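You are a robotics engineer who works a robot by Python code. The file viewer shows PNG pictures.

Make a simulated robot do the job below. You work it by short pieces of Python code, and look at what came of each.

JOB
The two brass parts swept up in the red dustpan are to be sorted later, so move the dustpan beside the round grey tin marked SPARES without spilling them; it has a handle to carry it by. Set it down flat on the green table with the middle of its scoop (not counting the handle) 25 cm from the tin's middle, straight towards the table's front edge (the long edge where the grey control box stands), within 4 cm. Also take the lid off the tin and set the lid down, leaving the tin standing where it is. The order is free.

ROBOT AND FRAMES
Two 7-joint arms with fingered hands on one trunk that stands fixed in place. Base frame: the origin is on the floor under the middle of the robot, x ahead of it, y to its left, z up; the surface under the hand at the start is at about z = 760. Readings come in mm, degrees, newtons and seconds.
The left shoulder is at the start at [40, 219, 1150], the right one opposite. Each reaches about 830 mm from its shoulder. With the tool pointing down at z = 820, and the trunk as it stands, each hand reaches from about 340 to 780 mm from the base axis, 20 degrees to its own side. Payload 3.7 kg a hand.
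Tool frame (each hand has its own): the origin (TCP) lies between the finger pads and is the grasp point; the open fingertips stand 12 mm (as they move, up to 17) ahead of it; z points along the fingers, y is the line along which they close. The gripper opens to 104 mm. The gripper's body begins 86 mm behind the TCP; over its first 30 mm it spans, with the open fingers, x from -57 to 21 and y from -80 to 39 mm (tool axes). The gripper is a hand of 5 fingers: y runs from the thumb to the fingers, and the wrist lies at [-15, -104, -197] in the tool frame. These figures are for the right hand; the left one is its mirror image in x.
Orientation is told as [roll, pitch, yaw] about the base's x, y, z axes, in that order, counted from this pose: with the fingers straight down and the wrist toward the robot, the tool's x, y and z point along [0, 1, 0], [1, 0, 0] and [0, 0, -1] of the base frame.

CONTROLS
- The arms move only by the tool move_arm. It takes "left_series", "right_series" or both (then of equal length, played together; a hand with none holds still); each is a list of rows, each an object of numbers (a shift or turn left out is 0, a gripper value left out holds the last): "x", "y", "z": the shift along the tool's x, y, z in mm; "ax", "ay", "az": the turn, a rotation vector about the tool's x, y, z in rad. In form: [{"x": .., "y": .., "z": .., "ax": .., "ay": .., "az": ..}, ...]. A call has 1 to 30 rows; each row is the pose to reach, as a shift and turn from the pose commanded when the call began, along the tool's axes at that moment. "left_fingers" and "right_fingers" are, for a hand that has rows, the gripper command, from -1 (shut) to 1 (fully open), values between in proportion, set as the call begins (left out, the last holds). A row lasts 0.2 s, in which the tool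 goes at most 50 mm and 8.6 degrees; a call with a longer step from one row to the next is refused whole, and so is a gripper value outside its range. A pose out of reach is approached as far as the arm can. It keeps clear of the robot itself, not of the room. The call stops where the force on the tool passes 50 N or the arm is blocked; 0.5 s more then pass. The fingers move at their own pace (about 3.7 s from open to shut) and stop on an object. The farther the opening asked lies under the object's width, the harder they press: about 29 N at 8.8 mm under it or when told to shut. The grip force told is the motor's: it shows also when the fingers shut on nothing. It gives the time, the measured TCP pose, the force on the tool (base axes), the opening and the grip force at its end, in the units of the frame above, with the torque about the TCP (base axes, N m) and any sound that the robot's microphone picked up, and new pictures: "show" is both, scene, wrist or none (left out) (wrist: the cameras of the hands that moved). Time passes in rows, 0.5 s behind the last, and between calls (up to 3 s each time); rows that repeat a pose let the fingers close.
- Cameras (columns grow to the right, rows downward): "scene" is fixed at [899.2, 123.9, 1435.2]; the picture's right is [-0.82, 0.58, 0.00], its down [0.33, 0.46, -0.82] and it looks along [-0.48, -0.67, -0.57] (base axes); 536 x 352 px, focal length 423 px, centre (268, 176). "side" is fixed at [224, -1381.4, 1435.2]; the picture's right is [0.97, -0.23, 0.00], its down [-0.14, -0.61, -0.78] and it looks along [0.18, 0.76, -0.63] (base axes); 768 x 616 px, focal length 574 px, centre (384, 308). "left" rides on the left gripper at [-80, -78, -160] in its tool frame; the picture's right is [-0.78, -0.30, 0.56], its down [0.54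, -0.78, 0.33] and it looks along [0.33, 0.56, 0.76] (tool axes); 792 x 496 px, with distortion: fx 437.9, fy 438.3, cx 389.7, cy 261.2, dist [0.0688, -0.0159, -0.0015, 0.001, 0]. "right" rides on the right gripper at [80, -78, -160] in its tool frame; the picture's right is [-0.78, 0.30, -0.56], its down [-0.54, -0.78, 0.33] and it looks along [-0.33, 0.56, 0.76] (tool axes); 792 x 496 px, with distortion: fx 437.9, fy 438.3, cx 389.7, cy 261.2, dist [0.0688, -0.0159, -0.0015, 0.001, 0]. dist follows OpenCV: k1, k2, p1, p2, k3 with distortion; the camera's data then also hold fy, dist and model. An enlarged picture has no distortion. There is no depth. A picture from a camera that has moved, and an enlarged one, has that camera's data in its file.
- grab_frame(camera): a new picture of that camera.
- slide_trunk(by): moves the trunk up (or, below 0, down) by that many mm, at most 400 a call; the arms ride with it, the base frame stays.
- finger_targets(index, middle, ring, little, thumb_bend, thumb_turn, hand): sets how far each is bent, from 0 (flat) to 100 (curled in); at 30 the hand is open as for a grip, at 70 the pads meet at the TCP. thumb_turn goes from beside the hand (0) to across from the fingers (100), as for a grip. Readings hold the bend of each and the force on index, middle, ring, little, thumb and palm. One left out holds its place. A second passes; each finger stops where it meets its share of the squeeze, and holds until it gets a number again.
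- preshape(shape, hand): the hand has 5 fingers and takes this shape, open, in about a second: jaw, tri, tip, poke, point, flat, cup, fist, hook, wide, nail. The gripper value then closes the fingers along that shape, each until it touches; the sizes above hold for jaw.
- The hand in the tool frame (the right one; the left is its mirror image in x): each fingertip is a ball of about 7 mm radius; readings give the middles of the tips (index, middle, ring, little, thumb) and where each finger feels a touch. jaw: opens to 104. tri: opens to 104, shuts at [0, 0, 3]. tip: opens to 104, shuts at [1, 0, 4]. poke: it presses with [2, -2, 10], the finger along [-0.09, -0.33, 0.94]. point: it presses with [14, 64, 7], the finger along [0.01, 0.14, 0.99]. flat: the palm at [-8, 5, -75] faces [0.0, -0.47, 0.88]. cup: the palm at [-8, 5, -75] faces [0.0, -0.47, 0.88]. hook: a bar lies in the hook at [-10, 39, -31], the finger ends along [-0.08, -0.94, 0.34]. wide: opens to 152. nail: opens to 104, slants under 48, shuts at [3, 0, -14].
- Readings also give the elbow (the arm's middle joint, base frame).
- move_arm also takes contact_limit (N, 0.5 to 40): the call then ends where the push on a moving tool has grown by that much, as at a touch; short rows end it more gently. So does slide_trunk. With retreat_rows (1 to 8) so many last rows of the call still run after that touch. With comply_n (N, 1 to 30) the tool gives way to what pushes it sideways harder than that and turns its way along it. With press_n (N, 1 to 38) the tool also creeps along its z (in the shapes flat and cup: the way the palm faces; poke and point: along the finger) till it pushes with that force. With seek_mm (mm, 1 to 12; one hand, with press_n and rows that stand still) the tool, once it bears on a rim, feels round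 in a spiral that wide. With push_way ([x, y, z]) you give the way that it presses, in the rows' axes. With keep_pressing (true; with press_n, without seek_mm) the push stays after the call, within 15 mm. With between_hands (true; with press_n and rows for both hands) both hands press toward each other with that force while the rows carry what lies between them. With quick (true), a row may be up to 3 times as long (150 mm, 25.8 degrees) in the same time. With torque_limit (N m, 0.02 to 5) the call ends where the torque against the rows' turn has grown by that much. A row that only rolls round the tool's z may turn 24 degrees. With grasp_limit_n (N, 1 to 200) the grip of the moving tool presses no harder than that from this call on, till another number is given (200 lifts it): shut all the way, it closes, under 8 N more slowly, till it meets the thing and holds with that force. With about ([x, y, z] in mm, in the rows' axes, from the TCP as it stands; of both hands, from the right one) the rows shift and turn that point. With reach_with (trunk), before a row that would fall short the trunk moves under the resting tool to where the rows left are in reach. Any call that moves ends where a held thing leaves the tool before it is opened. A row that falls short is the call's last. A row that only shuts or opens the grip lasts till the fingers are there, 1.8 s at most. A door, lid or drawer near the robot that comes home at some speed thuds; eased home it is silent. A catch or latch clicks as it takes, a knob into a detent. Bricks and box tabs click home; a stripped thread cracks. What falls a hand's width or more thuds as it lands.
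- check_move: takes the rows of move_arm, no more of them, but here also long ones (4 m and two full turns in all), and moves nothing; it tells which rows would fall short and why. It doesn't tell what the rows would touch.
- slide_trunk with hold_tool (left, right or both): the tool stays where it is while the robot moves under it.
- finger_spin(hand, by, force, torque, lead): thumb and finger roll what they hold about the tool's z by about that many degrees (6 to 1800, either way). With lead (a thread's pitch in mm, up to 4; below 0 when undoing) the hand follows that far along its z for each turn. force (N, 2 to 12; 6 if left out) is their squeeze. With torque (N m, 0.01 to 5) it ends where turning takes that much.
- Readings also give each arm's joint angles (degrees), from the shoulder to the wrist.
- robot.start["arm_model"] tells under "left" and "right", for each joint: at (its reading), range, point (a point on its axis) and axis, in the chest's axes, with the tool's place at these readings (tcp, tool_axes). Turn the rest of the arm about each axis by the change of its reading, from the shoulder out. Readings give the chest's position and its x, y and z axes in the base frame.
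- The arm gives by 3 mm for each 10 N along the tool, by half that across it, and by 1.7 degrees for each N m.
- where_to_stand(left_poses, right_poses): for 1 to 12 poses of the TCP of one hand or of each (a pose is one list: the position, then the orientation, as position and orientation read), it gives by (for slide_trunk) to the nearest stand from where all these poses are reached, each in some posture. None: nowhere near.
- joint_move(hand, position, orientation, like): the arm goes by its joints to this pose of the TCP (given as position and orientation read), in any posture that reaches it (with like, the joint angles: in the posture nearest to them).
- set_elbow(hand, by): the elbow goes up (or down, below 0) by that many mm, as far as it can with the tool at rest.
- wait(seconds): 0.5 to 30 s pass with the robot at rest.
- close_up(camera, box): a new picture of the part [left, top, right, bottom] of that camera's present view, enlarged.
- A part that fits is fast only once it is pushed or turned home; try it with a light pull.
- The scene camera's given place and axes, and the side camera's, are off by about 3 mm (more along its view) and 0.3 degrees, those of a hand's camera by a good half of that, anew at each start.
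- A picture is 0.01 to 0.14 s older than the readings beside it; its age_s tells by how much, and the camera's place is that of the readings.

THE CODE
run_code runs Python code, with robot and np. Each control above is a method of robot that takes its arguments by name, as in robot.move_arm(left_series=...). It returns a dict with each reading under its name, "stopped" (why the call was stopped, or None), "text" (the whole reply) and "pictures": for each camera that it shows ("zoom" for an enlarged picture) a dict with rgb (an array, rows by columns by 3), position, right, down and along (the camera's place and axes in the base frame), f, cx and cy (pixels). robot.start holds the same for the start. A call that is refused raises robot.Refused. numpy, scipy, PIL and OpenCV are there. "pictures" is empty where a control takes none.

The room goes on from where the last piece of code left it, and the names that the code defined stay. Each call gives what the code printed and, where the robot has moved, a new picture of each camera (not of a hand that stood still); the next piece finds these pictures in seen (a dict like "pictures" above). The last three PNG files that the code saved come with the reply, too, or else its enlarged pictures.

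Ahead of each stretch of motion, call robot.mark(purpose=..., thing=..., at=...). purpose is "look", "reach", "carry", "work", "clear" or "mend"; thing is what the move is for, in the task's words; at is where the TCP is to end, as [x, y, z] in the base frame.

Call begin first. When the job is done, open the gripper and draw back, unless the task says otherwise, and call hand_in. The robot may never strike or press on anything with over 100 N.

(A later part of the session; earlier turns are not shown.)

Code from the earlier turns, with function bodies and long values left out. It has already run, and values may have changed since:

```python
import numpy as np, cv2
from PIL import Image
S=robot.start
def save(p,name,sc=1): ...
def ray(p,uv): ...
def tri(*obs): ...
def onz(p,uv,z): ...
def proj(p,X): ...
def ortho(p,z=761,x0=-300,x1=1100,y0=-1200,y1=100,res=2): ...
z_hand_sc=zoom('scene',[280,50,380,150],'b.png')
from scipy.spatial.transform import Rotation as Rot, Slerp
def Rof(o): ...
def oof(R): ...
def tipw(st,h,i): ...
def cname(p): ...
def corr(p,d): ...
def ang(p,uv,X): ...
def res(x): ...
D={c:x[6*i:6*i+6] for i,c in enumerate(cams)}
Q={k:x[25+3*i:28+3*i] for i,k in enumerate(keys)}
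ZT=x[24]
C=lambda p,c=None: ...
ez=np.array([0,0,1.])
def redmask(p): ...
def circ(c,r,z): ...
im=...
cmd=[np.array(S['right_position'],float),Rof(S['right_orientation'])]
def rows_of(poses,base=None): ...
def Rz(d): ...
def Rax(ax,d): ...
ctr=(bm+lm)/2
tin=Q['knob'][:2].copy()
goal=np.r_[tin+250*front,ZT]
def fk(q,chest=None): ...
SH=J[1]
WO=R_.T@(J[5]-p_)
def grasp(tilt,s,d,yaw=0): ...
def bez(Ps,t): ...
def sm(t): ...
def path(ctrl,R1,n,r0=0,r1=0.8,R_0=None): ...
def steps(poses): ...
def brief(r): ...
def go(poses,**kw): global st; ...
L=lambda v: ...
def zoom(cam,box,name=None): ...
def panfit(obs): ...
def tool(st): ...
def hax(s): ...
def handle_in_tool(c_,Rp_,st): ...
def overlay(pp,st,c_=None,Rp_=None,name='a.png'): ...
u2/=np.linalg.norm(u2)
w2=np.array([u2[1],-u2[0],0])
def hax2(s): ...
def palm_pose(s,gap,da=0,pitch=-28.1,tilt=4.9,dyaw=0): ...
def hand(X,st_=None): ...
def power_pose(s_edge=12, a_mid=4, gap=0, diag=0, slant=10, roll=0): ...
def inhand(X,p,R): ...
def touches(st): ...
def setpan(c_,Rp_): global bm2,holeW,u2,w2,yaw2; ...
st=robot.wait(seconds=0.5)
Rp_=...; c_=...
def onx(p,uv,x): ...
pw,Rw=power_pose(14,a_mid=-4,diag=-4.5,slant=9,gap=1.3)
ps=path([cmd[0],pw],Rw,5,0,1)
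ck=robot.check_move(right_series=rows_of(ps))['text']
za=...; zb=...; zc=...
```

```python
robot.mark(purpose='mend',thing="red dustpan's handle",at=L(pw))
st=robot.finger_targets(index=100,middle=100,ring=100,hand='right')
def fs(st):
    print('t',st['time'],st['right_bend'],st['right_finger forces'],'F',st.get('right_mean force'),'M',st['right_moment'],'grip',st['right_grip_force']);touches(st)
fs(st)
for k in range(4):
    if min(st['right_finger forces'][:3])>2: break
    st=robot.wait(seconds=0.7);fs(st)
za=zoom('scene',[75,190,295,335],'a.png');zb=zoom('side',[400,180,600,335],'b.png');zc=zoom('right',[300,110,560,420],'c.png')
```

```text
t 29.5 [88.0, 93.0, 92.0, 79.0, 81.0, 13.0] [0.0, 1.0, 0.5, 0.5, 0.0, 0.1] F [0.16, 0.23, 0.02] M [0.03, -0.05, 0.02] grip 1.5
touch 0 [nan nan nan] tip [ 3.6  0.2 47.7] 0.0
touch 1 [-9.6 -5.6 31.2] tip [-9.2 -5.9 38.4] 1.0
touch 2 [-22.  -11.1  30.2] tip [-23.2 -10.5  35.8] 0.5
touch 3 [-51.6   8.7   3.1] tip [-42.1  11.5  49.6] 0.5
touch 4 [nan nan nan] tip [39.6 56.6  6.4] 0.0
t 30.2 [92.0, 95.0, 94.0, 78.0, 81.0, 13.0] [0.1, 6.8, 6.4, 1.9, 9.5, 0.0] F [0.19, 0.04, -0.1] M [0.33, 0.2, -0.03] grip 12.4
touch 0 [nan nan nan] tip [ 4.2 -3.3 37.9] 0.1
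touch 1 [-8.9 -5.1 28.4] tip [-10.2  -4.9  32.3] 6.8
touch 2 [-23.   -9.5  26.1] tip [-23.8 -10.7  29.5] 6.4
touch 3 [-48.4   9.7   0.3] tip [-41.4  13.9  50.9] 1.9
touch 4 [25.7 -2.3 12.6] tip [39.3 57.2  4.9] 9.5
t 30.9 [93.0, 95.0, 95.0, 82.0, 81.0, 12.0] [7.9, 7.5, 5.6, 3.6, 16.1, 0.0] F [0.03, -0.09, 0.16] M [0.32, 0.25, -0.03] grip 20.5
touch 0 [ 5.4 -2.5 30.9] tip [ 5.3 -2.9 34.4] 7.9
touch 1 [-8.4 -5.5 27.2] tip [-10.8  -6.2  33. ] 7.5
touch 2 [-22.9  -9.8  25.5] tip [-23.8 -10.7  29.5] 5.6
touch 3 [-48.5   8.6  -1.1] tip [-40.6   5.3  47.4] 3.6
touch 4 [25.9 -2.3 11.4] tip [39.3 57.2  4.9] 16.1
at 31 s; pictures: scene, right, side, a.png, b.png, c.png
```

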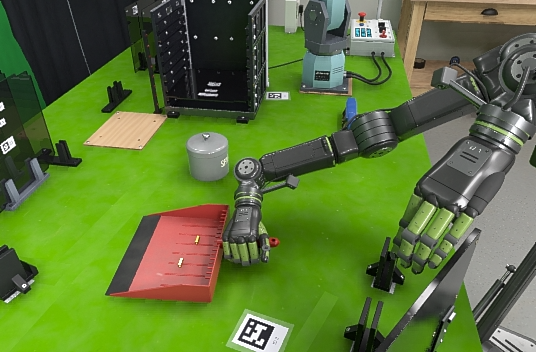

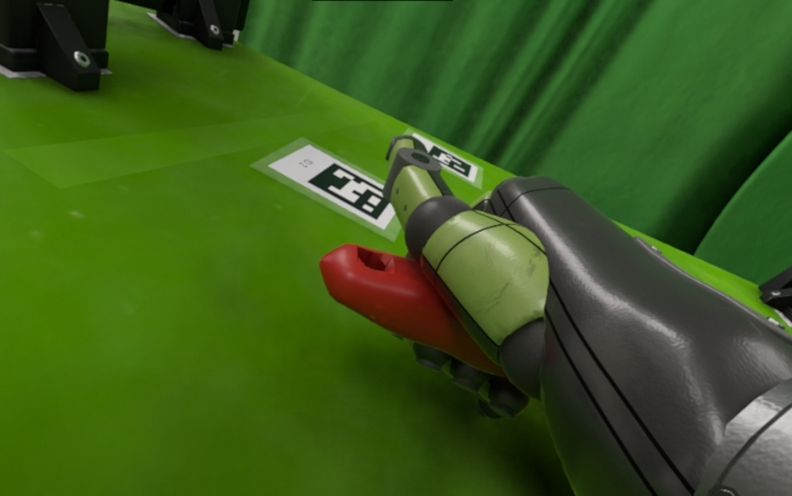

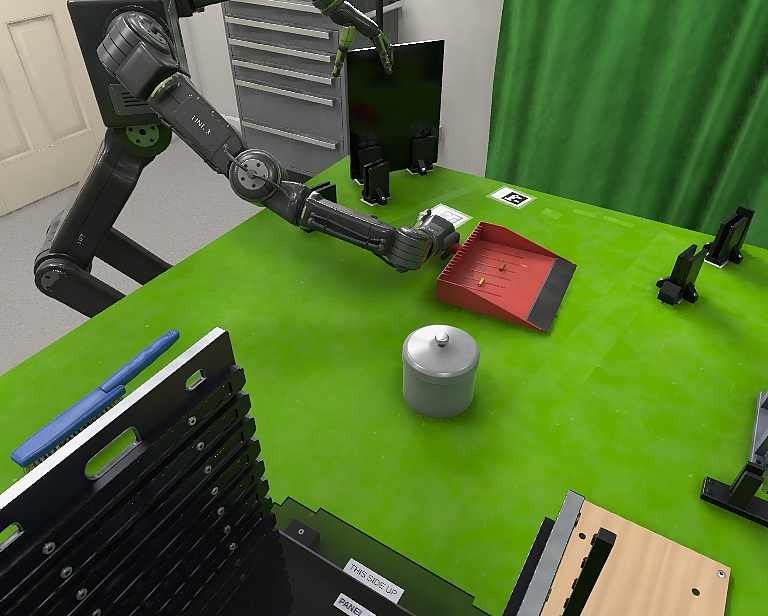

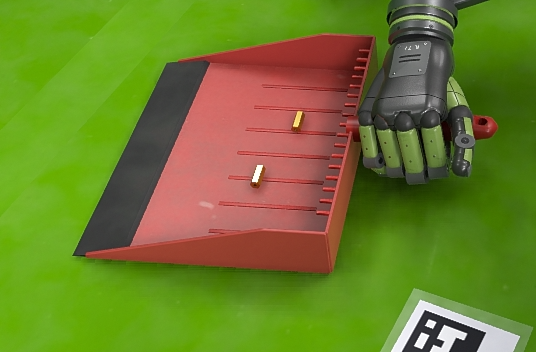

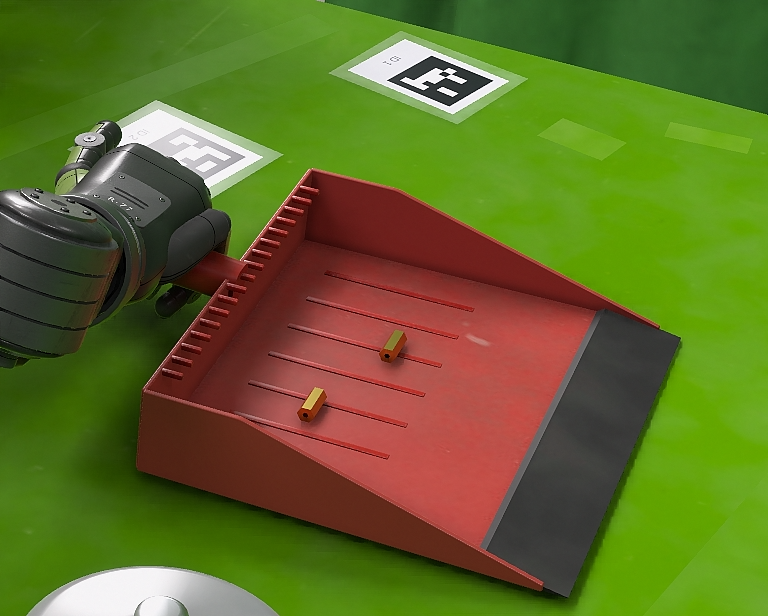

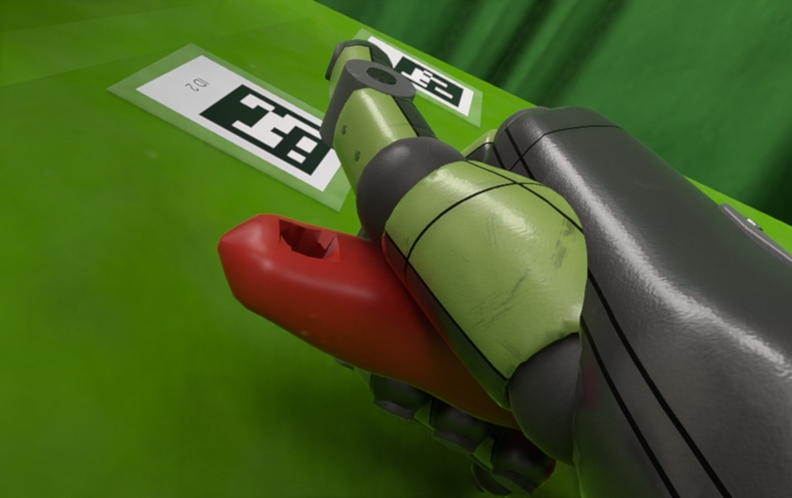

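```python
c_,Rp_=panfit([('lipL',za,(73,255)),('lipR',za,(167,62)),('backtopL',za,(326,232)),('backbotL',za,(331,273)),('backtopR',za,(375,37)),('hole',za,(482,121)),('lipL',zb,(681,337)),('lipR',zb,(569,597)),('backtopL',zb,(311,168)),('backtopR',zb,(142,390)),('backbotR',zb,(136,468))])
robot.mark(purpose='carry',thing='red dustpan',at=L(goal+Rz(-12)@(cmd[0]-c_)))
p0=cmd[0].copy();p1=p0+np.array([-8,3,32])
go(path([p0,p0+[0,0,20],p1],cmd[1],7))
touches(st)
za=zoom('scene',[75,180,295,325],'a.png');zb=zoom('side',[400,170,600,330],'b.png');zc=zoom('right',[300,110,560,420],'c.png')
```

```text
centre [ 680.2 -543.4  764.2] roll,pitch(lip down +),yaw [ 0.7 -0.   3.2] max res 0.9 corner z [762.8, 766.1, 762.3, 765.6]
stopped: None aim [ 554.1 -391.2  793.9] [ 15.4 -26.2  38.6]
time: 33.3
left_position: [484.3, -90.2, 1051.1]
left_wrist_force: [-0.7, 1.0, -0.3]
right_position: [552.9, -391.7, 794.2]
right_orientation: [15.7, -26.1, 38.4]
right_wrist_force: [-0.3, 0.7, -3.1]
right_moment: [0.37, 0.27, 0.02]
right_grip_width: 60.8
right_grip_force: 20.0
right_shape: fingers
right_bend: [93.0, 95.0, 95.0, 79.0, 80.0, 12.0]
right_finger forces: [8.1, 7.4, 5.5, 2.7, 16.7, 0.1]
right_fingertips: [[4.0, -14.2, -46.0], [-10.8, -16.0, -48.8], [-23.7, -17.8, -53.8], [-42.2, -8.6, -25.7], [39.5, 53.1, -43.1]]
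right_touch: [[5.0, -11.4, -49.7], [-9.2, -13.6, -52.7], [-23.5, -15.9, -58.4], [-50.1, 13.3, -72.3], [25.0, -3.2, -65.9]]
right_joint angles: [35.5, 42.9, -13.6, 44.0, 108.8, -72.4, -74.6]
right_elbow: [191.9, -433.6, 967.8]
right joints allow a turn about the tool's z of: [190.0, -10.0]
trunk travel left (down, up): [-387.0, 84.0]
chest position: [3.4, -2.7, 1149.5]
chest axes: [[1.0, 0.0, -0.0027], [0.0, 1.0, 0.0026], [0.0027, -0.0026, 1.0]]
touch 0 [ 5.  -2.5 30. ] tip [ 4.  -3.3 34.6] 8.1
touch 1 [-9.2 -5.9 28.4] tip [-10.8  -6.2  33. ] 7.4
touch 2 [-23.5 -10.6  24.5] tip [-23.7 -10.1  29.4] 5.5
touch 3 [-50.1   8.6  -1.5] tip [-42.2  11.2  49.9] 2.7
touch 4 [25.  -2.9 11.9] tip [39.5 57.5  5.5] 16.7
at 33 s; pictures: scene, right, side, a.png, b.png, c.png
```

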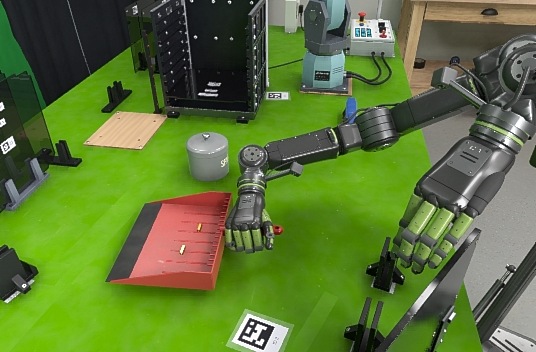

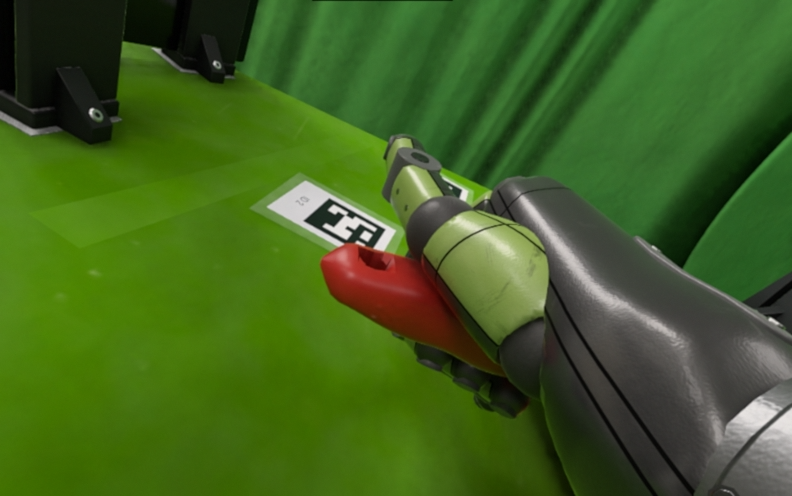

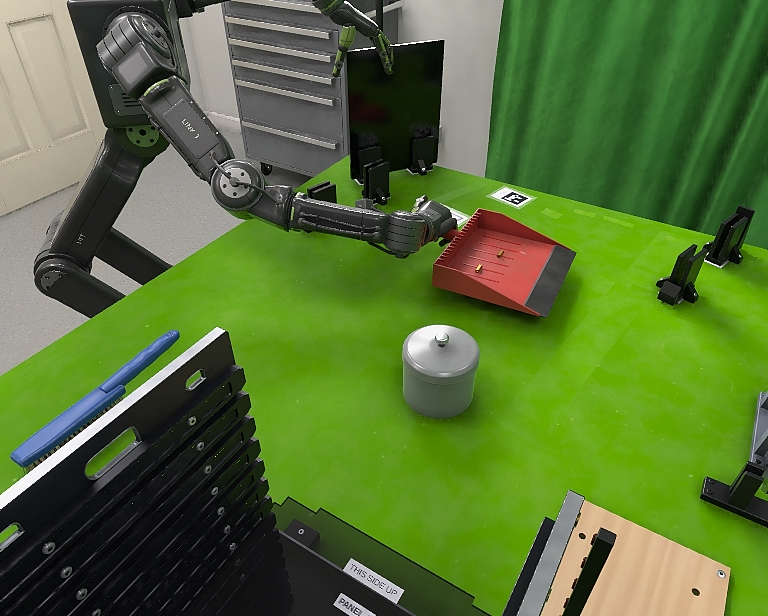

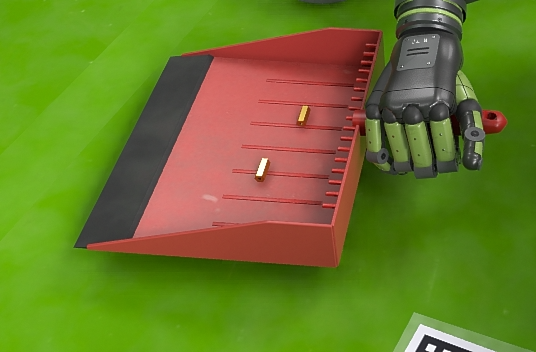

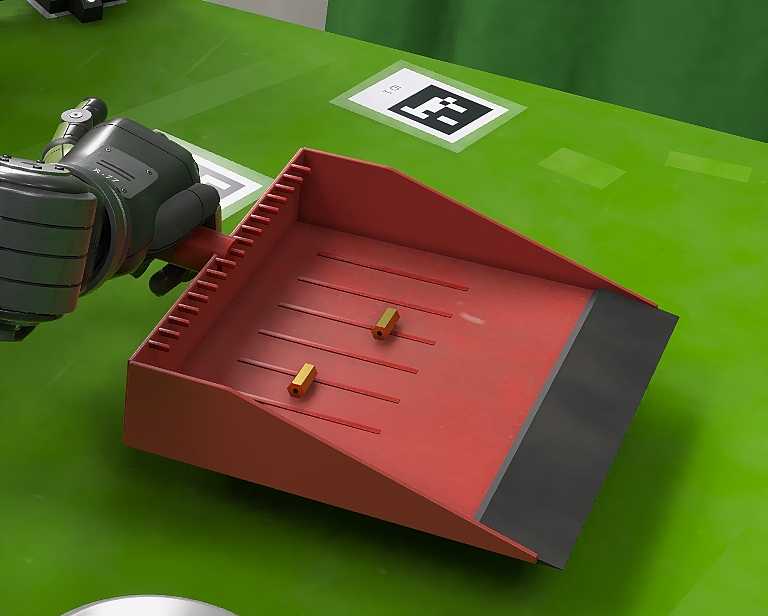

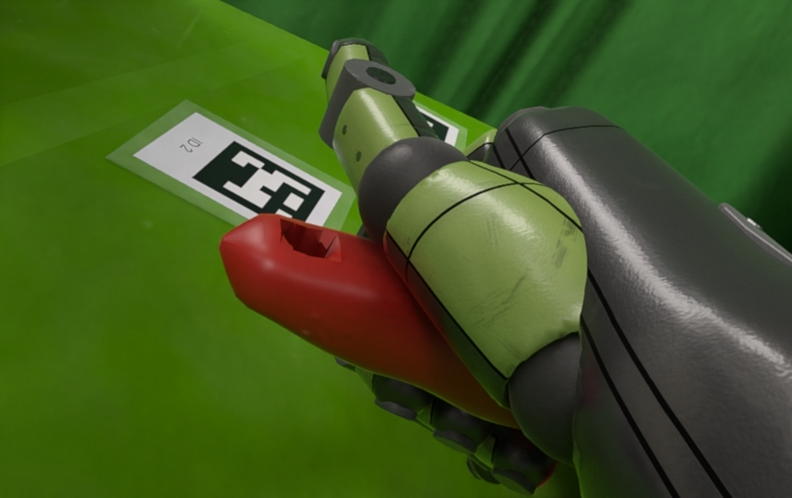

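```python
c_,Rp_=panfit([('lipL',za,(73,247)),('lipR',za,(170,56)),('backtopL',za,(333,225)),('backbotL',za,(338,268)),('backtopR',za,(382,31)),('hole',za,(491,115)),('lipL',zb,(679,317)),('lipR',zb,(564,569)),('backtopL',zb,(302,148)),('backtopR',zb,(128,360)),('backbotR',zb,(123,442))])
pT,RT=tool(st);cT=RT.T@(c_-pT);RpT=RT.T@Rp_
z1=zoom('side',[0,315,195,480],'a.png');z2=zoom('scene',[310,85,400,150]);z3=zoom('scene',[345,225,435,300])
Image.fromarray(np.hstack([z2['rgb'],z3['rgb']]).astype(np.uint8)).save('b.png')
z4=zoom('side',[280,160,440,280],'c.png')
```

```text
centre [ 671.7 -542.7  797.6] roll,pitch(lip down +),yaw [ 1.4 -0.5  3.1] max res 1.0 corner z [795.6, 801.6, 793.4, 799.6]
at 33 s; pictures: a.png, b.png, c.png
```

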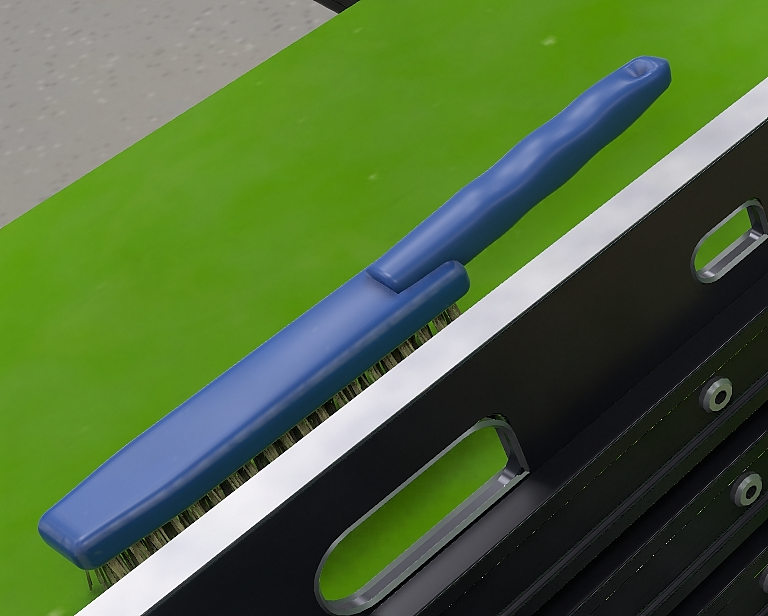

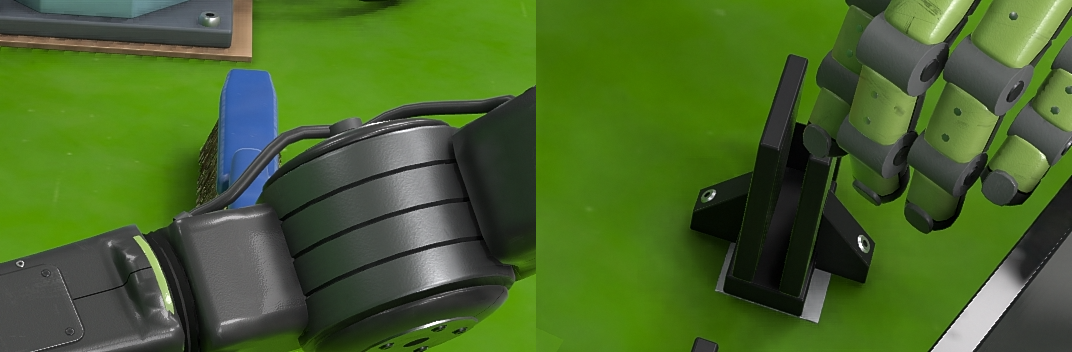

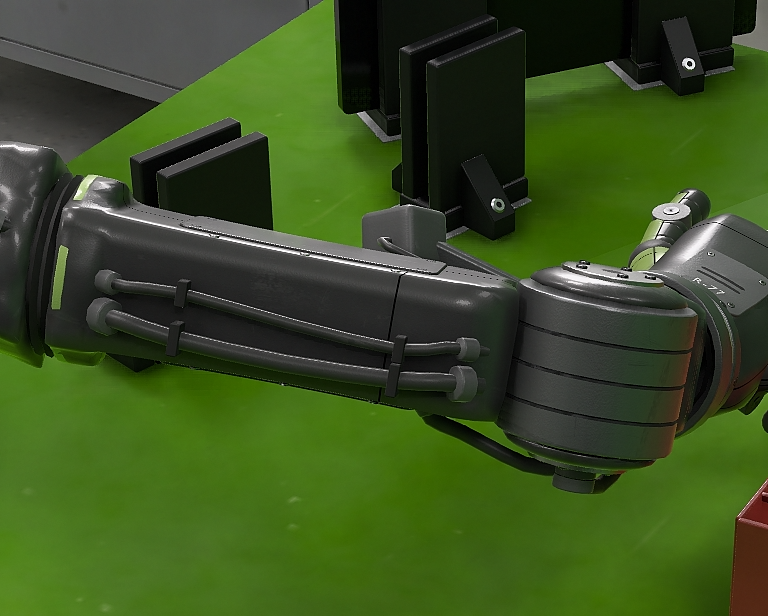

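```python
br0=tri((z1,(668,72)),(C(z_hand_sc,'scene'),(344,295)));br1=tri((z1,(60,535)),(z2,(249,71)))
h0=tri((z3,(797-536,56)),(z4,(162,174)));h1=tri((z3,(768-536,147)),(z4,(263,134)))
print('brush',br0,br1);print('holder',h0,h1,'foot',onz(z3,(692-536,228),ZT))
def seg(X,a,b):
    t=np.clip((X-a)@(b-a)/((b-a)@(b-a)),0,1);return np.linalg.norm(X-a-t*(b-a))
def carry(n,yawend,zend):
    ctrl=[c_,[540,-490,815],[330,-470,820],[goal[0],goal[1]+45,815],[goal[0],goal[1],zend+25],[goal[0],goal[1],zend]]
    pp=path(ctrl,Rz(yawend),n,0,1,R_0=Rp_);out=[]
    rv=Rot.from_matrix(Rz(-3.1)@Rp_).as_rotvec()
    for k,(c,_) in enumerate(pp):
        t=(k+1)/n;Rp=Rz(3.1+(yawend-3.1)*sm((t-0.35)/0.55))@Rot.from_rotvec(rv*(1-sm(t*1.5))).as_matrix()
        R=Rp@RpT.T;out.append((c-R@cT,R,c,Rp))
    return out
cp=carry(30,-22,ZT+12)
for p,R,c,Rp in cp[::2]+[cp[-1]]:
    K=[(c+Rp@(Q[k]-ctr))[:2] for k in['lipL','lipR','backbotR','backbotL']]
    dt=min(seg(tin,K[i],K[(i+1)%4]) for i in range(4))-57
    hp_=[p+R@np.array(t) for t in([40,53,-43],[-10,36,-33],[55,-8,-57])]+[c+Rp@(Q['backtopL']-ctr)]
    dh=min(seg(X[:2],h0[0][:2],h1[0][:2]) for X in hp_)-15
    cam=p+R@np.array([80,-78,-160]);W=p+R@WO
    print(c,'tin %d holder %d cam-holder %d wrist-brush %d'%(dt,dh,seg(cam[:2],h0[0][:2],h1[0][:2]),seg(W,br0[0],br1[0])),'W',W)
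ps=[(p,R) for p,R,_,_ in cp];print(steps(ps))
print(robot.check_move(right_series=rows_of(ps))['text'])
print(robot.check_move(right_series=rows_of(ps[1::2]+[(ps[-1][0]-ez*14,ps[-1][1])]))['text'])
```

```text
brush (array([  62.2, -629.2,  825.9]), array([2.8, 2.8])) (array([-134.3, -824.7,  818. ]), array([1.1, 1.1]))
holder (array([ 337.6, -248.3,  851.9]), array([0.1, 0.1])) (array([ 388.5, -218.9,  851.7]), array([0.1, 0.1])) foot [ 374.7 -258.   760.9]
[ 670.3 -542.1  797.7] tin 153 holder 184 cam-holder 221 wrist-brush 410 W [ 456.  -553.4  915.3]
[ 659.7 -538.1  799.1] tin 149 holder 175 cam-holder 214 wrist-brush 401 W [ 445.4 -549.5  916.5]
[ 639.8 -531.3  801.3] tin 141 holder 159 cam-holder 203 wrist-brush 384 W [ 425.3 -543.   918.5]
[ 611.7 -523.2  804.1] tin 129 holder 138 cam-holder 190 wrist-brush 360 W [ 397.1 -535.2  921. ]
[ 576.8 -515.4  806.9] tin 113 holder 114 cam-holder 183 wrist-brush 331 W [ 362.  -527.8  923.5]
[ 536.6 -509.3  809.5] tin 92 holder 90 cam-holder 185 wrist-brush 297 W [ 321.6 -521.9  925.8]
[ 492.6 -506.2  811.7] tin 73 holder 66 cam-holder 194 wrist-brush 264 W [ 277.3 -513.7  927.6]
[ 447.  -507.6  813.2] tin 66 holder 50 cam-holder 209 wrist-brush 234 W [ 231.4 -504.1  928.8]
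[ 401.9 -514.4  813.7] tin 80 holder 54 cam-holder 229 wrist-brush 209 W [ 186.8 -496.   929. ]
[ 359.8 -527.5  812.8] tin 103 holder 72 cam-holder 251 wrist-brush 190 W [ 146.8 -492.4  928. ]
[ 324.  -546.8  810. ] tin 111 holder 95 cam-holder 272 wrist-brush 174 W [ 114.4 -495.3  925.2]
[ 297.5 -570.2  804.7] tin 104 holder 118 cam-holder 291 wrist-brush 158 W [  91.8 -504.8  919.9]
[ 282.1 -593.5  796.3] tin 87 holder 139 cam-holder 304 wrist-brush 140 W [  79.6 -518.6  911.5]
[ 276.4 -610.   784.6] tin 73 holder 153 cam-holder 313 wrist-brush 123 W [  75.3 -531.5  899.8]
[ 275.8 -614.5  774.4] tin 70 holder 158 cam-holder 316 wrist-brush 113 W [  74.8 -536.   889.6]
[ 275.8 -614.6  772.9] tin 70 holder 158 cam-holder 316 wrist-brush 112 W [  74.8 -536.   888.1]
(np.float64(20.773480503331267), np.float64(2.2761342470912904))
every row is in reach
right fingertips at the last pose, as now bent (base frame): [[201.0, -445.0, 805.0], [204.0, -459.0, 804.0], [205.0, -474.0, 803.0], [229.0, -478.0, 779.0], [248.0, -398.0, 844.0]]
every row is in reach
right fingertips at the last pose, as now bent (base frame): [[201.0, -445.0, 791.0], [204.0, -459.0, 790.0], [205.0, -474.0, 789.0], [229.0, -478.0, 765.0], [248.0, -398.0, 830.0]]
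at 33 s; pictures: scene, side
```

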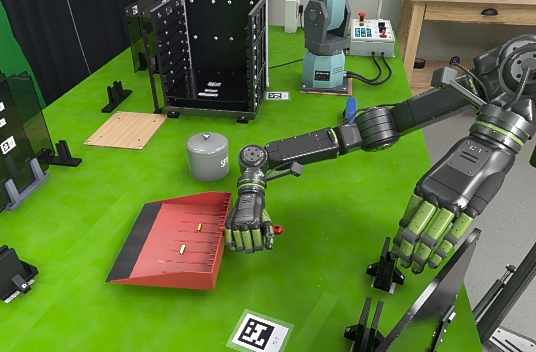

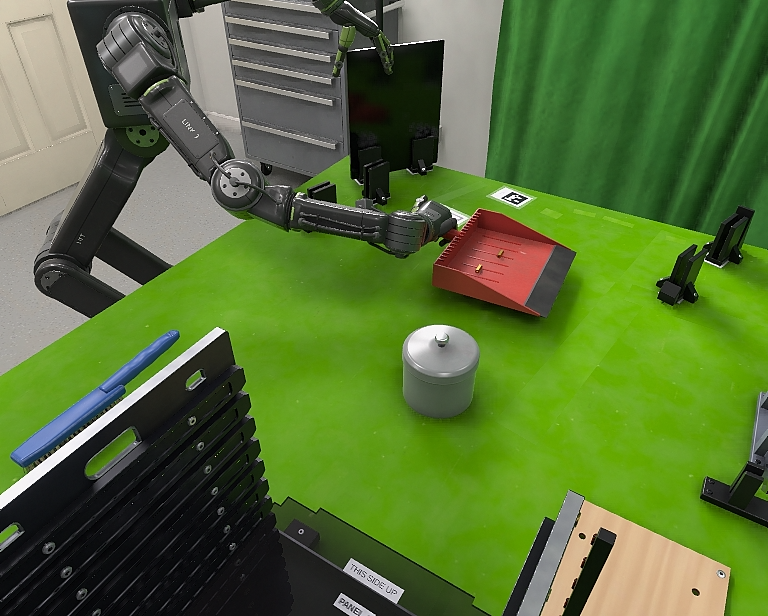

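```python
cp=carry(30,-26,ZT+12);ps=[(p,R) for p,R,_,_ in cp]
ck=robot.check_move(right_series=rows_of(ps))['text'];print(ck)
assert ck.startswith('every')
robot.mark(purpose='carry',thing='red dustpan',at=L(ps[-1][0]-ez*12))
go(ps);touches(st)
def boxof(cam,X,m=8):
    uv=proj(C(S['pictures'][cam]),X);h,w_=S['pictures'][cam]['rgb'].shape[:2]
    return [max(0,uv[:,0].min()-m),max(0,uv[:,1].min()-m),min(w_,uv[:,0].max()+m),min(h,uv[:,1].max()+m)]
KK=['lipL','lipR','backtopL','backtopR','backbotL','backbotR','hole']
Xp=np.array([cp[-1][2]+cp[-1][3]@(Q[k]-ctr) for k in KK])
za=zoom('scene',boxof('scene',Xp),'a.png');zb=zoom('side',boxof('side',Xp),'b.png')
print(KK,proj(za,Xp),proj(zb,Xp))
```

```text
every row is in reach
right fingertips at the last pose, as now bent (base frame): [[214.0, -440.0, 805.0], [215.0, -454.0, 804.0], [215.0, -469.0, 803.0], [239.0, -475.0, 779.0], [263.0, -397.0, 844.0]]
stopped: None aim [ 245.4 -424.9  772. ] [ 16.5 -27.4   9. ]
time: 39.6
left_position: [482.5, -91.1, 1050.9]
left_wrist_force: [0.2, -0.9, -0.4]
right_position: [244.9, -425.5, 771.8]
right_orientation: [16.6, -27.4, 9.1]
right_wrist_force: [0.2, -0.6, -2.0]
right_moment: [0.43, 0.06, 0.01]
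right_grip_width: 60.7
right_grip_force: 19.5
right_shape: fingers
right_bend: [93.0, 95.0, 95.0, 79.0, 80.0, 12.0]
right_finger forces: [8.0, 7.3, 5.3, 2.5, 16.5, 0.0]
right_fingertips: [[4.0, -14.2, -46.0], [-10.8, -16.0, -48.8], [-23.7, -17.8, -53.8], [-42.2, -8.6, -25.7], [39.5, 53.1, -43.1]]
right_touch: [[4.5, -12.0, -49.8], [-8.1, -12.8, -52.2], [-22.7, -15.5, -58.2], [-49.8, 13.6, -71.8], [25.4, -2.0, -65.7]]
right_joint angles: [-48.4, 25.1, 44.1, 105.7, 114.2, -52.8, -67.7]
right_elbow: [-160.5, -368.7, 952.1]
right joints allow a turn about the tool's z of: [30.0, -150.0]
trunk travel left (down, up): [-387.0, 84.0]
chest position: [0.3, -2.0, 1150.0]
chest axes: [[1.0, 0.0, -0.0004], [0.0, 1.0, 0.0023], [0.0004, -0.0023, 1.0]]
touch 0 [ 4.5 -3.1 30.2] tip [ 4.  -3.3 34.6] 8.0
touch 1 [-8.1 -5.  28.5] tip [-10.8  -6.2  33. ] 7.3
touch 2 [-22.7 -10.2  24.5] tip [-23.7 -10.1  29.4] 5.3
touch 3 [-49.8   9.1  -1.2] tip [-42.2  11.2  49.9] 2.5
touch 4 [25.4 -1.8 11.5] tip [39.5 57.5  5.5] 16.5
['lipL', 'lipR', 'backtopL', 'backtopR', 'backbotL', 'backbotR', 'hole'] [[ 29.4 195.1]
 [196.7  61. ]
 [279.4 240.8]
 [430.7  85. ]
 [275.2 295.6]
 [423.8 135.8]
 [508.4 194.8]] [[727.2 374.1]
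 [256.6 589.1]
 [490.5  75.3]
 [ 43.1 236.5]
 [495.3 150.5]
 [ 61.5 314.2]
 [181.7  29.7]]
at 40 s; pictures: scene, right, side, a.png, b.png
```

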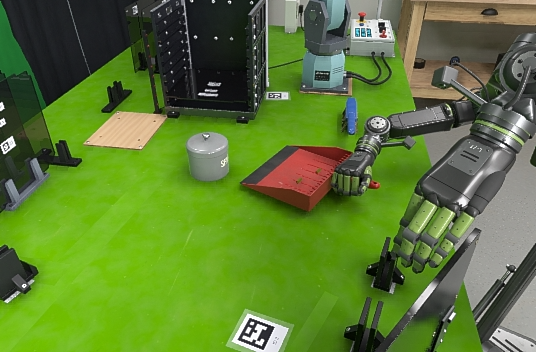

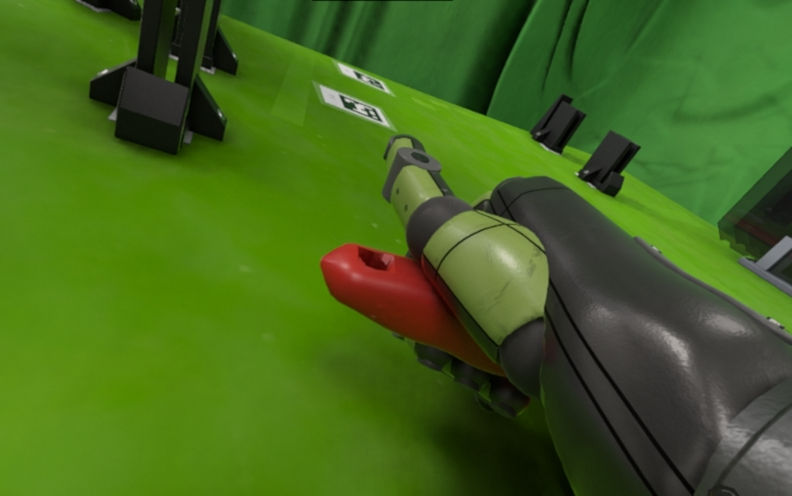

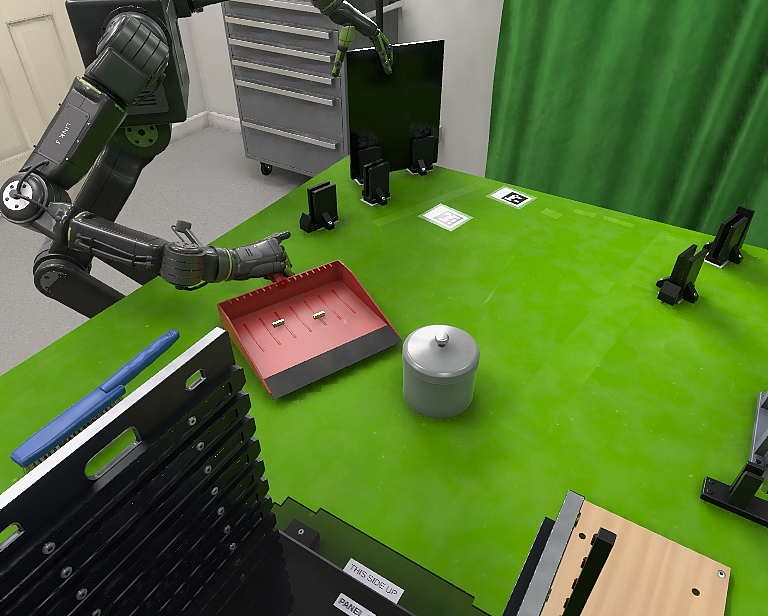

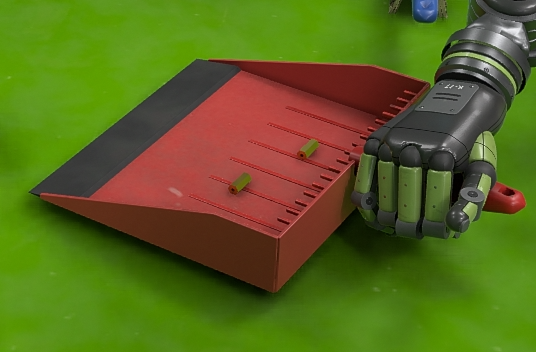

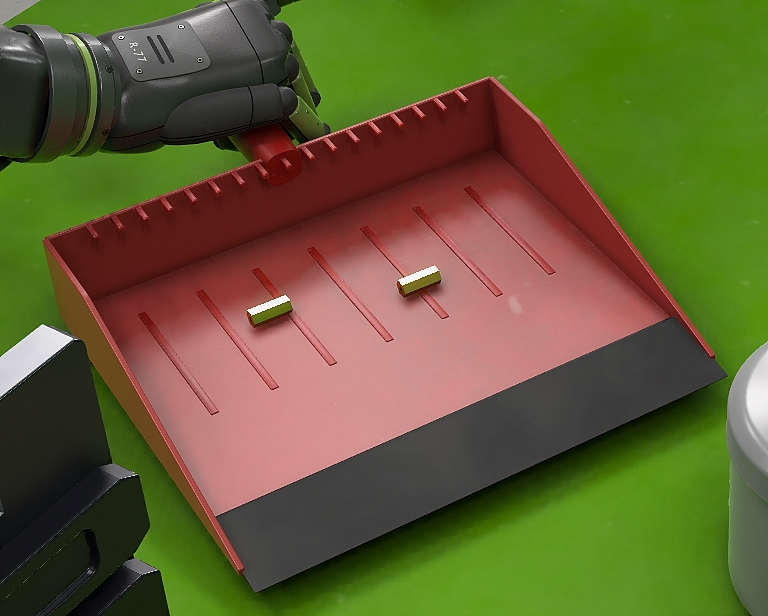

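```python
c_,Rp_=panfit([('lipL',za,(29,193)),('lipR',za,(195,59)),('backtopL',za,(278,238)),('backbotL',za,(274,293)),('backtopR',za,(430,83)),('hole',za,(507,192)),('lipL',zb,(727,376)),('lipR',zb,(256,592)),('backtopL',zb,(490,77)),('backtopR',zb,(43,238))])
dz=c_[2]-ZT-0.3
p1=cmd[0]-ez*dz
robot.mark(purpose='carry',thing='red dustpan',at=L(p1))
go(path([cmd[0],p1],cmd[1],6),contact_limit=4);touches(st)
```

```text
centre [ 275.4 -616.6  773.6] roll,pitch(lip down +),yaw [  0.   0. -26.] max res 0.6 corner z [773.6, 773.9, 773.2, 773.6]
stopped: None aim [ 245.4 -424.9  759.6] [ 16.5 -27.4   9. ]
time: 42.0
left_position: [482.5, -91.1, 1050.9]
left_wrist_force: [-0.7, 0.3, -0.5]
right_position: [245.7, -426.3, 759.4]
right_orientation: [16.5, -27.2, 9.1]
right_wrist_force: [-1.0, -0.1, -2.4]
right_moment: [0.44, 0.03, 0.01]
right_grip_width: 60.7
right_grip_force: 20.0
right_shape: fingers
right_bend: [93.0, 95.0, 95.0, 79.0, 80.0, 12.0]
right_finger forces: [7.9, 7.4, 5.3, 3.1, 16.4, 0.0]
right_fingertips: [[4.0, -14.2, -46.0], [-10.8, -16.0, -48.8], [-23.7, -17.8, -53.8], [-40.9, -8.9, -26.5], [39.5, 53.1, -43.1]]
right_touch: [[4.7, -12.2, -50.7], [-8.9, -13.2, -53.0], [-23.2, -15.6, -58.5], [-49.7, 12.8, -71.4], [25.2, -3.7, -66.4]]
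right_joint angles: [-46.8, 24.6, 42.7, 103.7, 113.7, -52.9, -69.4]
right_elbow: [-155.7, -365.2, 945.8]
right joints allow a turn about the tool's z of: [30.0, -150.0]
trunk travel left (down, up): [-387.0, 84.0]
chest position: [0.2, -1.9, 1150.0]
chest axes: [[1.0, 0.0, -0.0004], [0.0, 1.0, 0.0023], [0.0004, -0.0023, 1.0]]
touch 0 [ 4.7 -3.7 29.5] tip [ 4.  -3.3 34.6] 7.9
touch 1 [-8.9 -5.7 28. ] tip [-10.8  -6.2  33. ] 7.4
touch 2 [-23.2 -10.4  24.3] tip [-23.7 -10.1  29.4] 5.3
touch 3 [-49.7   8.6  -0.5] tip [-40.9  10.6  49.3] 3.1
touch 4 [25.2 -3.6 11.7] tip [39.5 57.5  5.5] 16.4
at 42 s; pictures: scene, right, side
```

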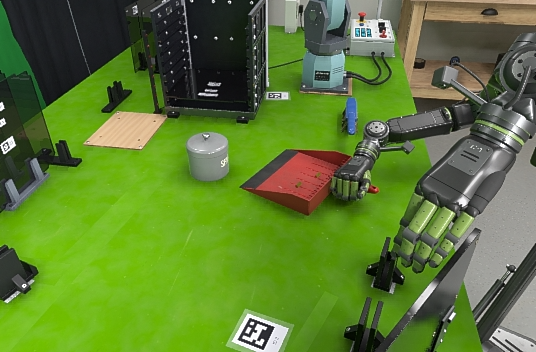

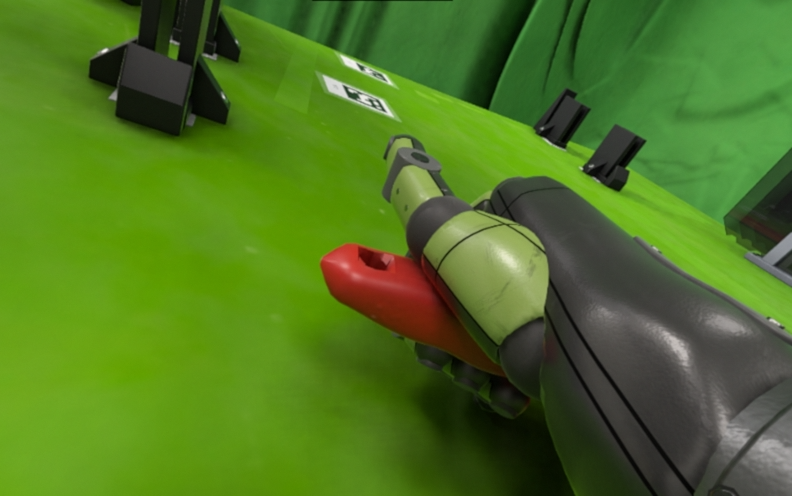

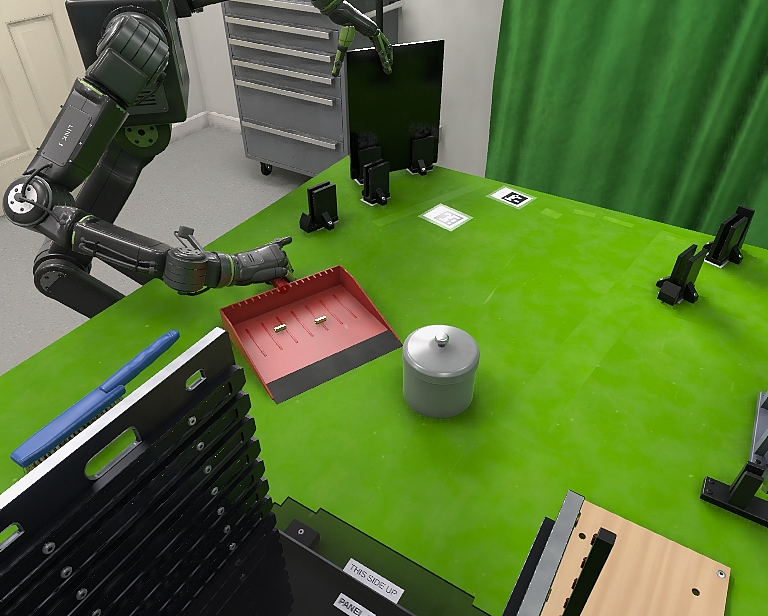

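```python
Rp_=Rz(-26);c_=np.r_[c_[:2]+[0.8,-0.8],ZT];setpan(c_,Rp_)
robot.mark(purpose='clear',thing='red dustpan',at=L(cmd[0]+w2*40+ez*110))
st=robot.finger_targets(index=84,middle=84,ring=84,hand='right');fs(st)
print([hand(hax2(s)) for s in(20,58,92)])
```

```text
t 43.3 [86.0, 85.0, 86.0, 79.0, 80.0, 13.0] [0.0, 0.0, 0.0, 0.6, 2.0, 0.0] F [0.61, -0.15, 0.83] M [0.02, 0.09, 0.06] grip 1.6
touch 0 [nan nan nan] tip [ 4.   3.6 50.3] 0.0
touch 1 [nan nan nan] tip [-9.2  4.4 51.1] 0.0
touch 2 [nan nan nan] tip [-23.9  -0.   49.7] 0.0
touch 3 [-46.9  12.1   3.2] tip [-40.9  10.6  49.3] 0.6
touch 4 [26.8 -1.3 13.5] tip [39.8 56.5  5.6] 2.0
[array([-53.3,  -4.4,   8.2]), array([-15.8,  -6.9,  14.6]), array([17.8, -9.2, 20.3])]
at 43 s; pictures: scene, side
```

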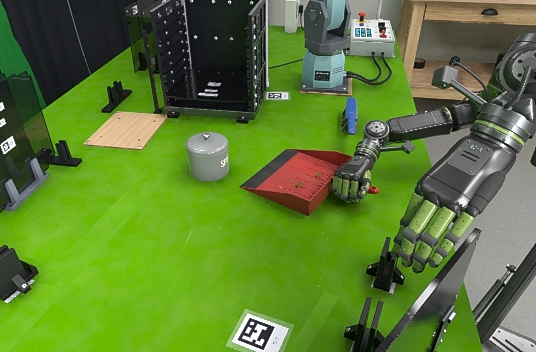

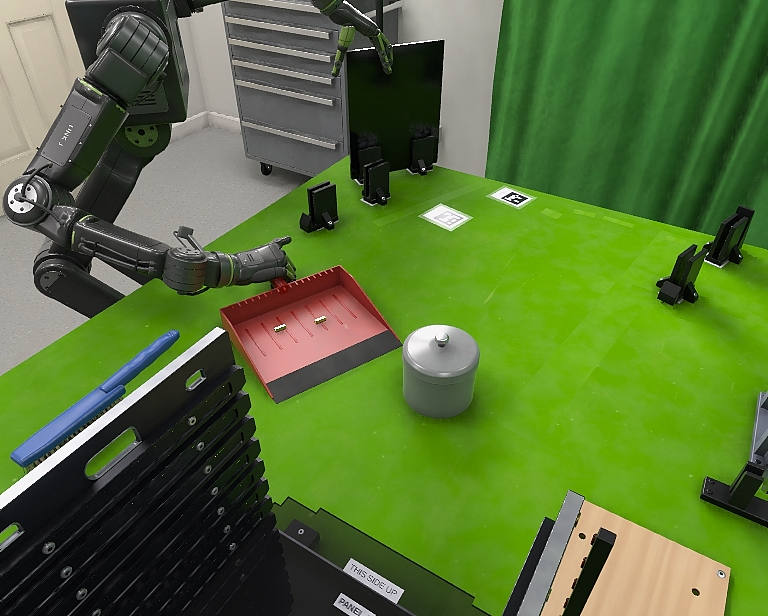

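```python
Rk=Rof([0,-5,-55]);kn=np.r_[tin,875.8]
pk=np.r_[tin,872.5]-Rk@np.array([0,0,3.5]);hov=pk+ez*40
p0=cmd[0].copy();tt=np.linspace(0,1,300)
m=p0+w2*38+u2*4+ez*65
X=np.vstack([bez([p0,p0+ez*14+w2*2,p0+w2*34+ez*2+u2*3,p0+w2*36+ez*15+u2*4,m],tt),bez([m,m+ez*90+w2*4,hov+[-25,45,75],hov],tt)[1:]])
Ls=np.r_[0,np.cumsum(np.linalg.norm(np.diff(X,axis=0),axis=1))]
v=np.array([3,5,7,9,11,14,18,23,28,33,36,38,38,38,38,37,35,32,27,21,15,9,3.]);v[7:]*=(Ls[-1]-v[:7].sum())/v[7:].sum()
s_=np.cumsum(v);pos=np.stack([np.interp(s_,Ls,X[:,j]) for j in range(3)],1)
sl=Slerp([0,1],Rot.from_matrix([cmd[1],Rk]));n=len(v)
ps=list(zip(pos,sl(sm((np.arange(1,n+1)-7)/(n-7))).as_matrix()));print(steps(ps),np.linalg.norm(pk+Rk@WO-SH))
for p,R in ps[:11]: print(p,[inhand(hax2(s),p,R) for s in(20,47,92)])
print([p for p,R in ps[11:]])
print(robot.check_move(right_series=rows_of(ps+[(pk,Rk)]))['text'])
```

```text
(np.float64(41.00487758109641), np.float64(6.8384216700957445)) 590.6079437512532
[ 246.3 -424.5  762.3] [array([-53.7,  -4.5,  10.9]), array([-27.1,  -6.4,  15.4]), array([17.3, -9.5, 23.1])]
[ 249.9 -422.8  765.3] [array([-55. ,  -8.4,  13.6]), array([-28.4, -10.3,  18.2]), array([ 16. , -13.4,  25.8])]
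[ 255.9 -419.9  767.2] [array([-56.6, -15. ,  15.1]), array([-29.9, -16.9,  19.7]), array([ 14.5, -20. ,  27.3])]
[ 263.7 -416.   769.5] [array([-58.6, -23.6,  16.9]), array([-31.9, -25.5,  21.5]), array([ 12.5, -28.6,  29.1])]
[ 271.7 -411.9  775.7] [array([-61.7, -32.4,  22.4]), array([-35. , -34.3,  27. ]), array([  9.4, -37.4,  34.6])]
[ 276.6 -409.3  788.4] [array([-65.9, -37.9,  34.5]), array([-39.3, -39.8,  39. ]), array([  5.1, -42.9,  46.6])]
[ 278.7 -408.2  806.2] [array([-70.9, -40.4,  51.6]), array([-44.3, -42.2,  56.1]), array([  0.1, -45.3,  63.8])]
[ 280.  -408.2  831. ] [array([-77.7, -40.6,  75.8]), array([-51.1, -42.9,  80.3]), array([ -6.8, -46.6,  88. ])]
[ 286.8 -421.5  856.8] [array([-73.1, -40.4, 104.8]), array([-46.6, -43.6, 109.5]), array([ -2.4, -49.1, 117.2])]
[ 298.4 -446.9  878.7] [array([-56.8, -41.2, 133.7]), array([-30.6, -46.1, 138.4]), array([ 13.1, -54.2, 146.2])]
[ 312.4 -478.4  896.7] [array([-35.5, -44.8, 160.7]), array([ -9.8, -51.7, 165.6]), array([ 33.1, -63.2, 173.6])]
[array([ 327.9, -513.3,  911.6]), array([ 343.6, -549.2,  923.5]), array([ 359.6, -585.7,  933. ]), array([ 375.9, -622.7,  940.1]), array([ 391.9, -659. ,  944.7]), array([ 407.1, -693.5,  946.4]), array([ 421.2, -725. ,  945. ]), array([ 433.1, -751.2,  940.5]), array([ 442.2, -770.7,  933.5]), array([ 448.3, -783.2,  925.3]), array([ 451.5, -789.4,  918.6]), array([ 452.4, -791.1,  916. ])]
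every row is in reach
right fingertips at the last pose, as now bent (base frame): [[445.0, -774.0, 904.0], [435.0, -782.0, 903.0], [420.0, -788.0, 907.0], [412.0, -806.0, 902.0], [512.0, -808.0, 924.0]]
at 43 s; pictures: scene, side
```

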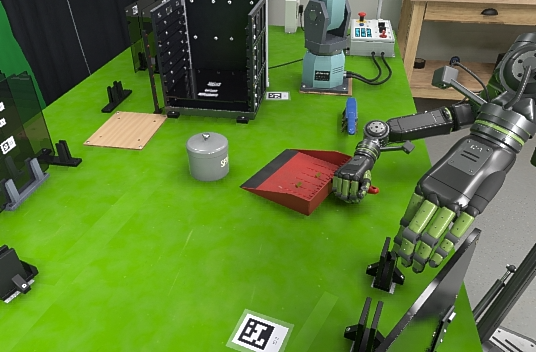

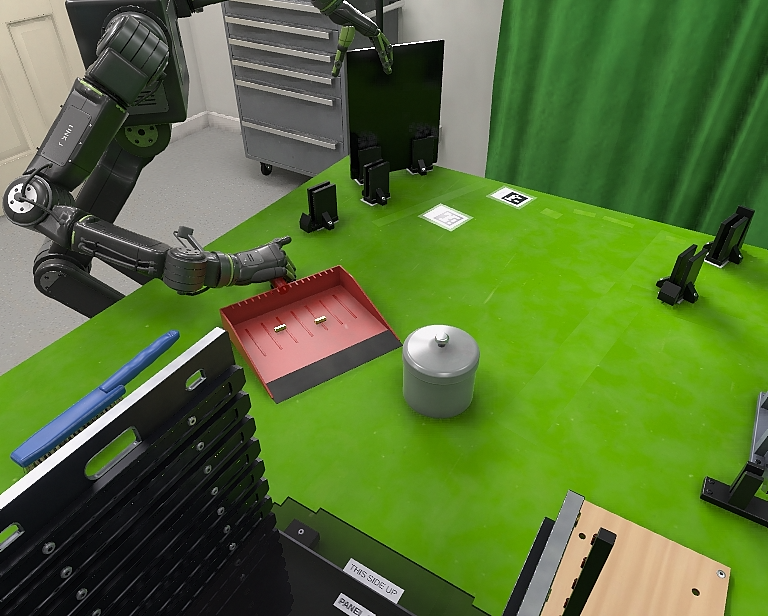

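```python
robot.mark(purpose='reach',thing="the tin's lid",at=L(pk))
go(ps)
if not st['stopped']:
    st=robot.preshape(shape='tri',hand='right');brief(st)
zr=corr(robot.grab_frame(camera='right')['pictures']['right'],D['right']);uv=proj(zr,kn)[0];print(uv)
zc=zoom('right',[uv[0]-130,max(0,uv[1]-110),uv[0]+160,min(496,uv[1]+110)])
im=zc['rgb'].astype(np.uint8).copy()
for r_,z in[(57,853),(10.6,876),(6,864)]:
    cv2.polylines(im,[(proj(zc,circ(tin,r_,z))*16).astype(np.int32)],True,(255,0,0),1,cv2.LINE_AA,4)
Image.fromarray(im).save('c.png');print(proj(zc,kn))
```

```text
stopped: stopped in row 3 (right hand): the held thing left the tool; the commanded pose is now the measured one aim [ 452.4 -791.1  916. ] [ -0.  -5. -55.]
time: 44.2
left_position: [482.5, -90.9, 1050.9]
left_wrist_force: [0.2, -0.6, -0.2]
right_position: [252.4, -420.9, 766.7]
right_orientation: [16.4, -27.5, 9.2]
right_wrist_force: [-0.6, -0.5, -1.1]
right_moment: [0.0, -0.01, 0.01]
right_grip_width: 64.5
right_grip_force: 0.0
right_shape: fingers
right_bend: [84.0, 84.0, 84.0, 79.0, 80.0, 13.0]
right_finger forces: [0.0, 0.0, 0.0, 0.0, 0.0, 0.0]
right_fingertips: [[4.0, -16.4, -25.0], [-8.9, -14.2, -24.8], [-23.8, -17.6, -30.2], [-42.5, -7.8, -26.3], [41.5, 52.1, -42.8]]
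right_joint angles: [-46.7, 25.0, 42.5, 105.2, 113.0, -52.0, -67.8]
right_elbow: [-156.7, -366.3, 943.9]
right joints allow a turn about the tool's z of: [30.0, -150.0]
trunk travel left (down, up): [-387.0, 84.0]
chest position: [-0.5, -2.6, 1149.0]
chest axes: [[1.0, 0.0, -0.0004], [0.0, 1.0, 0.002], [0.0004, -0.002, 1.0]]
stopped in row 3 (right hand): the held thing left the tool; the commanded pose is now the measured one
[1043.3  337.4]
Traceback (most recent call last):
  File "code40", line 7, in <module>
    zc=zoom('right',[uv[0]-130,max(0,uv[1]-110),uv[0]+160,min(496,uv[1]+110)])
  File "code13", line 6, in zoom
    p=robot.close_up(camera=cam,box=[int(b) for b in box])['pictures']['zoom']
      ~~~~~~~~~~~~~~^^^^^^^^^^^^^^^^^^^^^^^^^^^^^^^^^^^^^^
Refused: 913 is not a number from 0 to 792
at 44 s; pictures: scene, right, side
```

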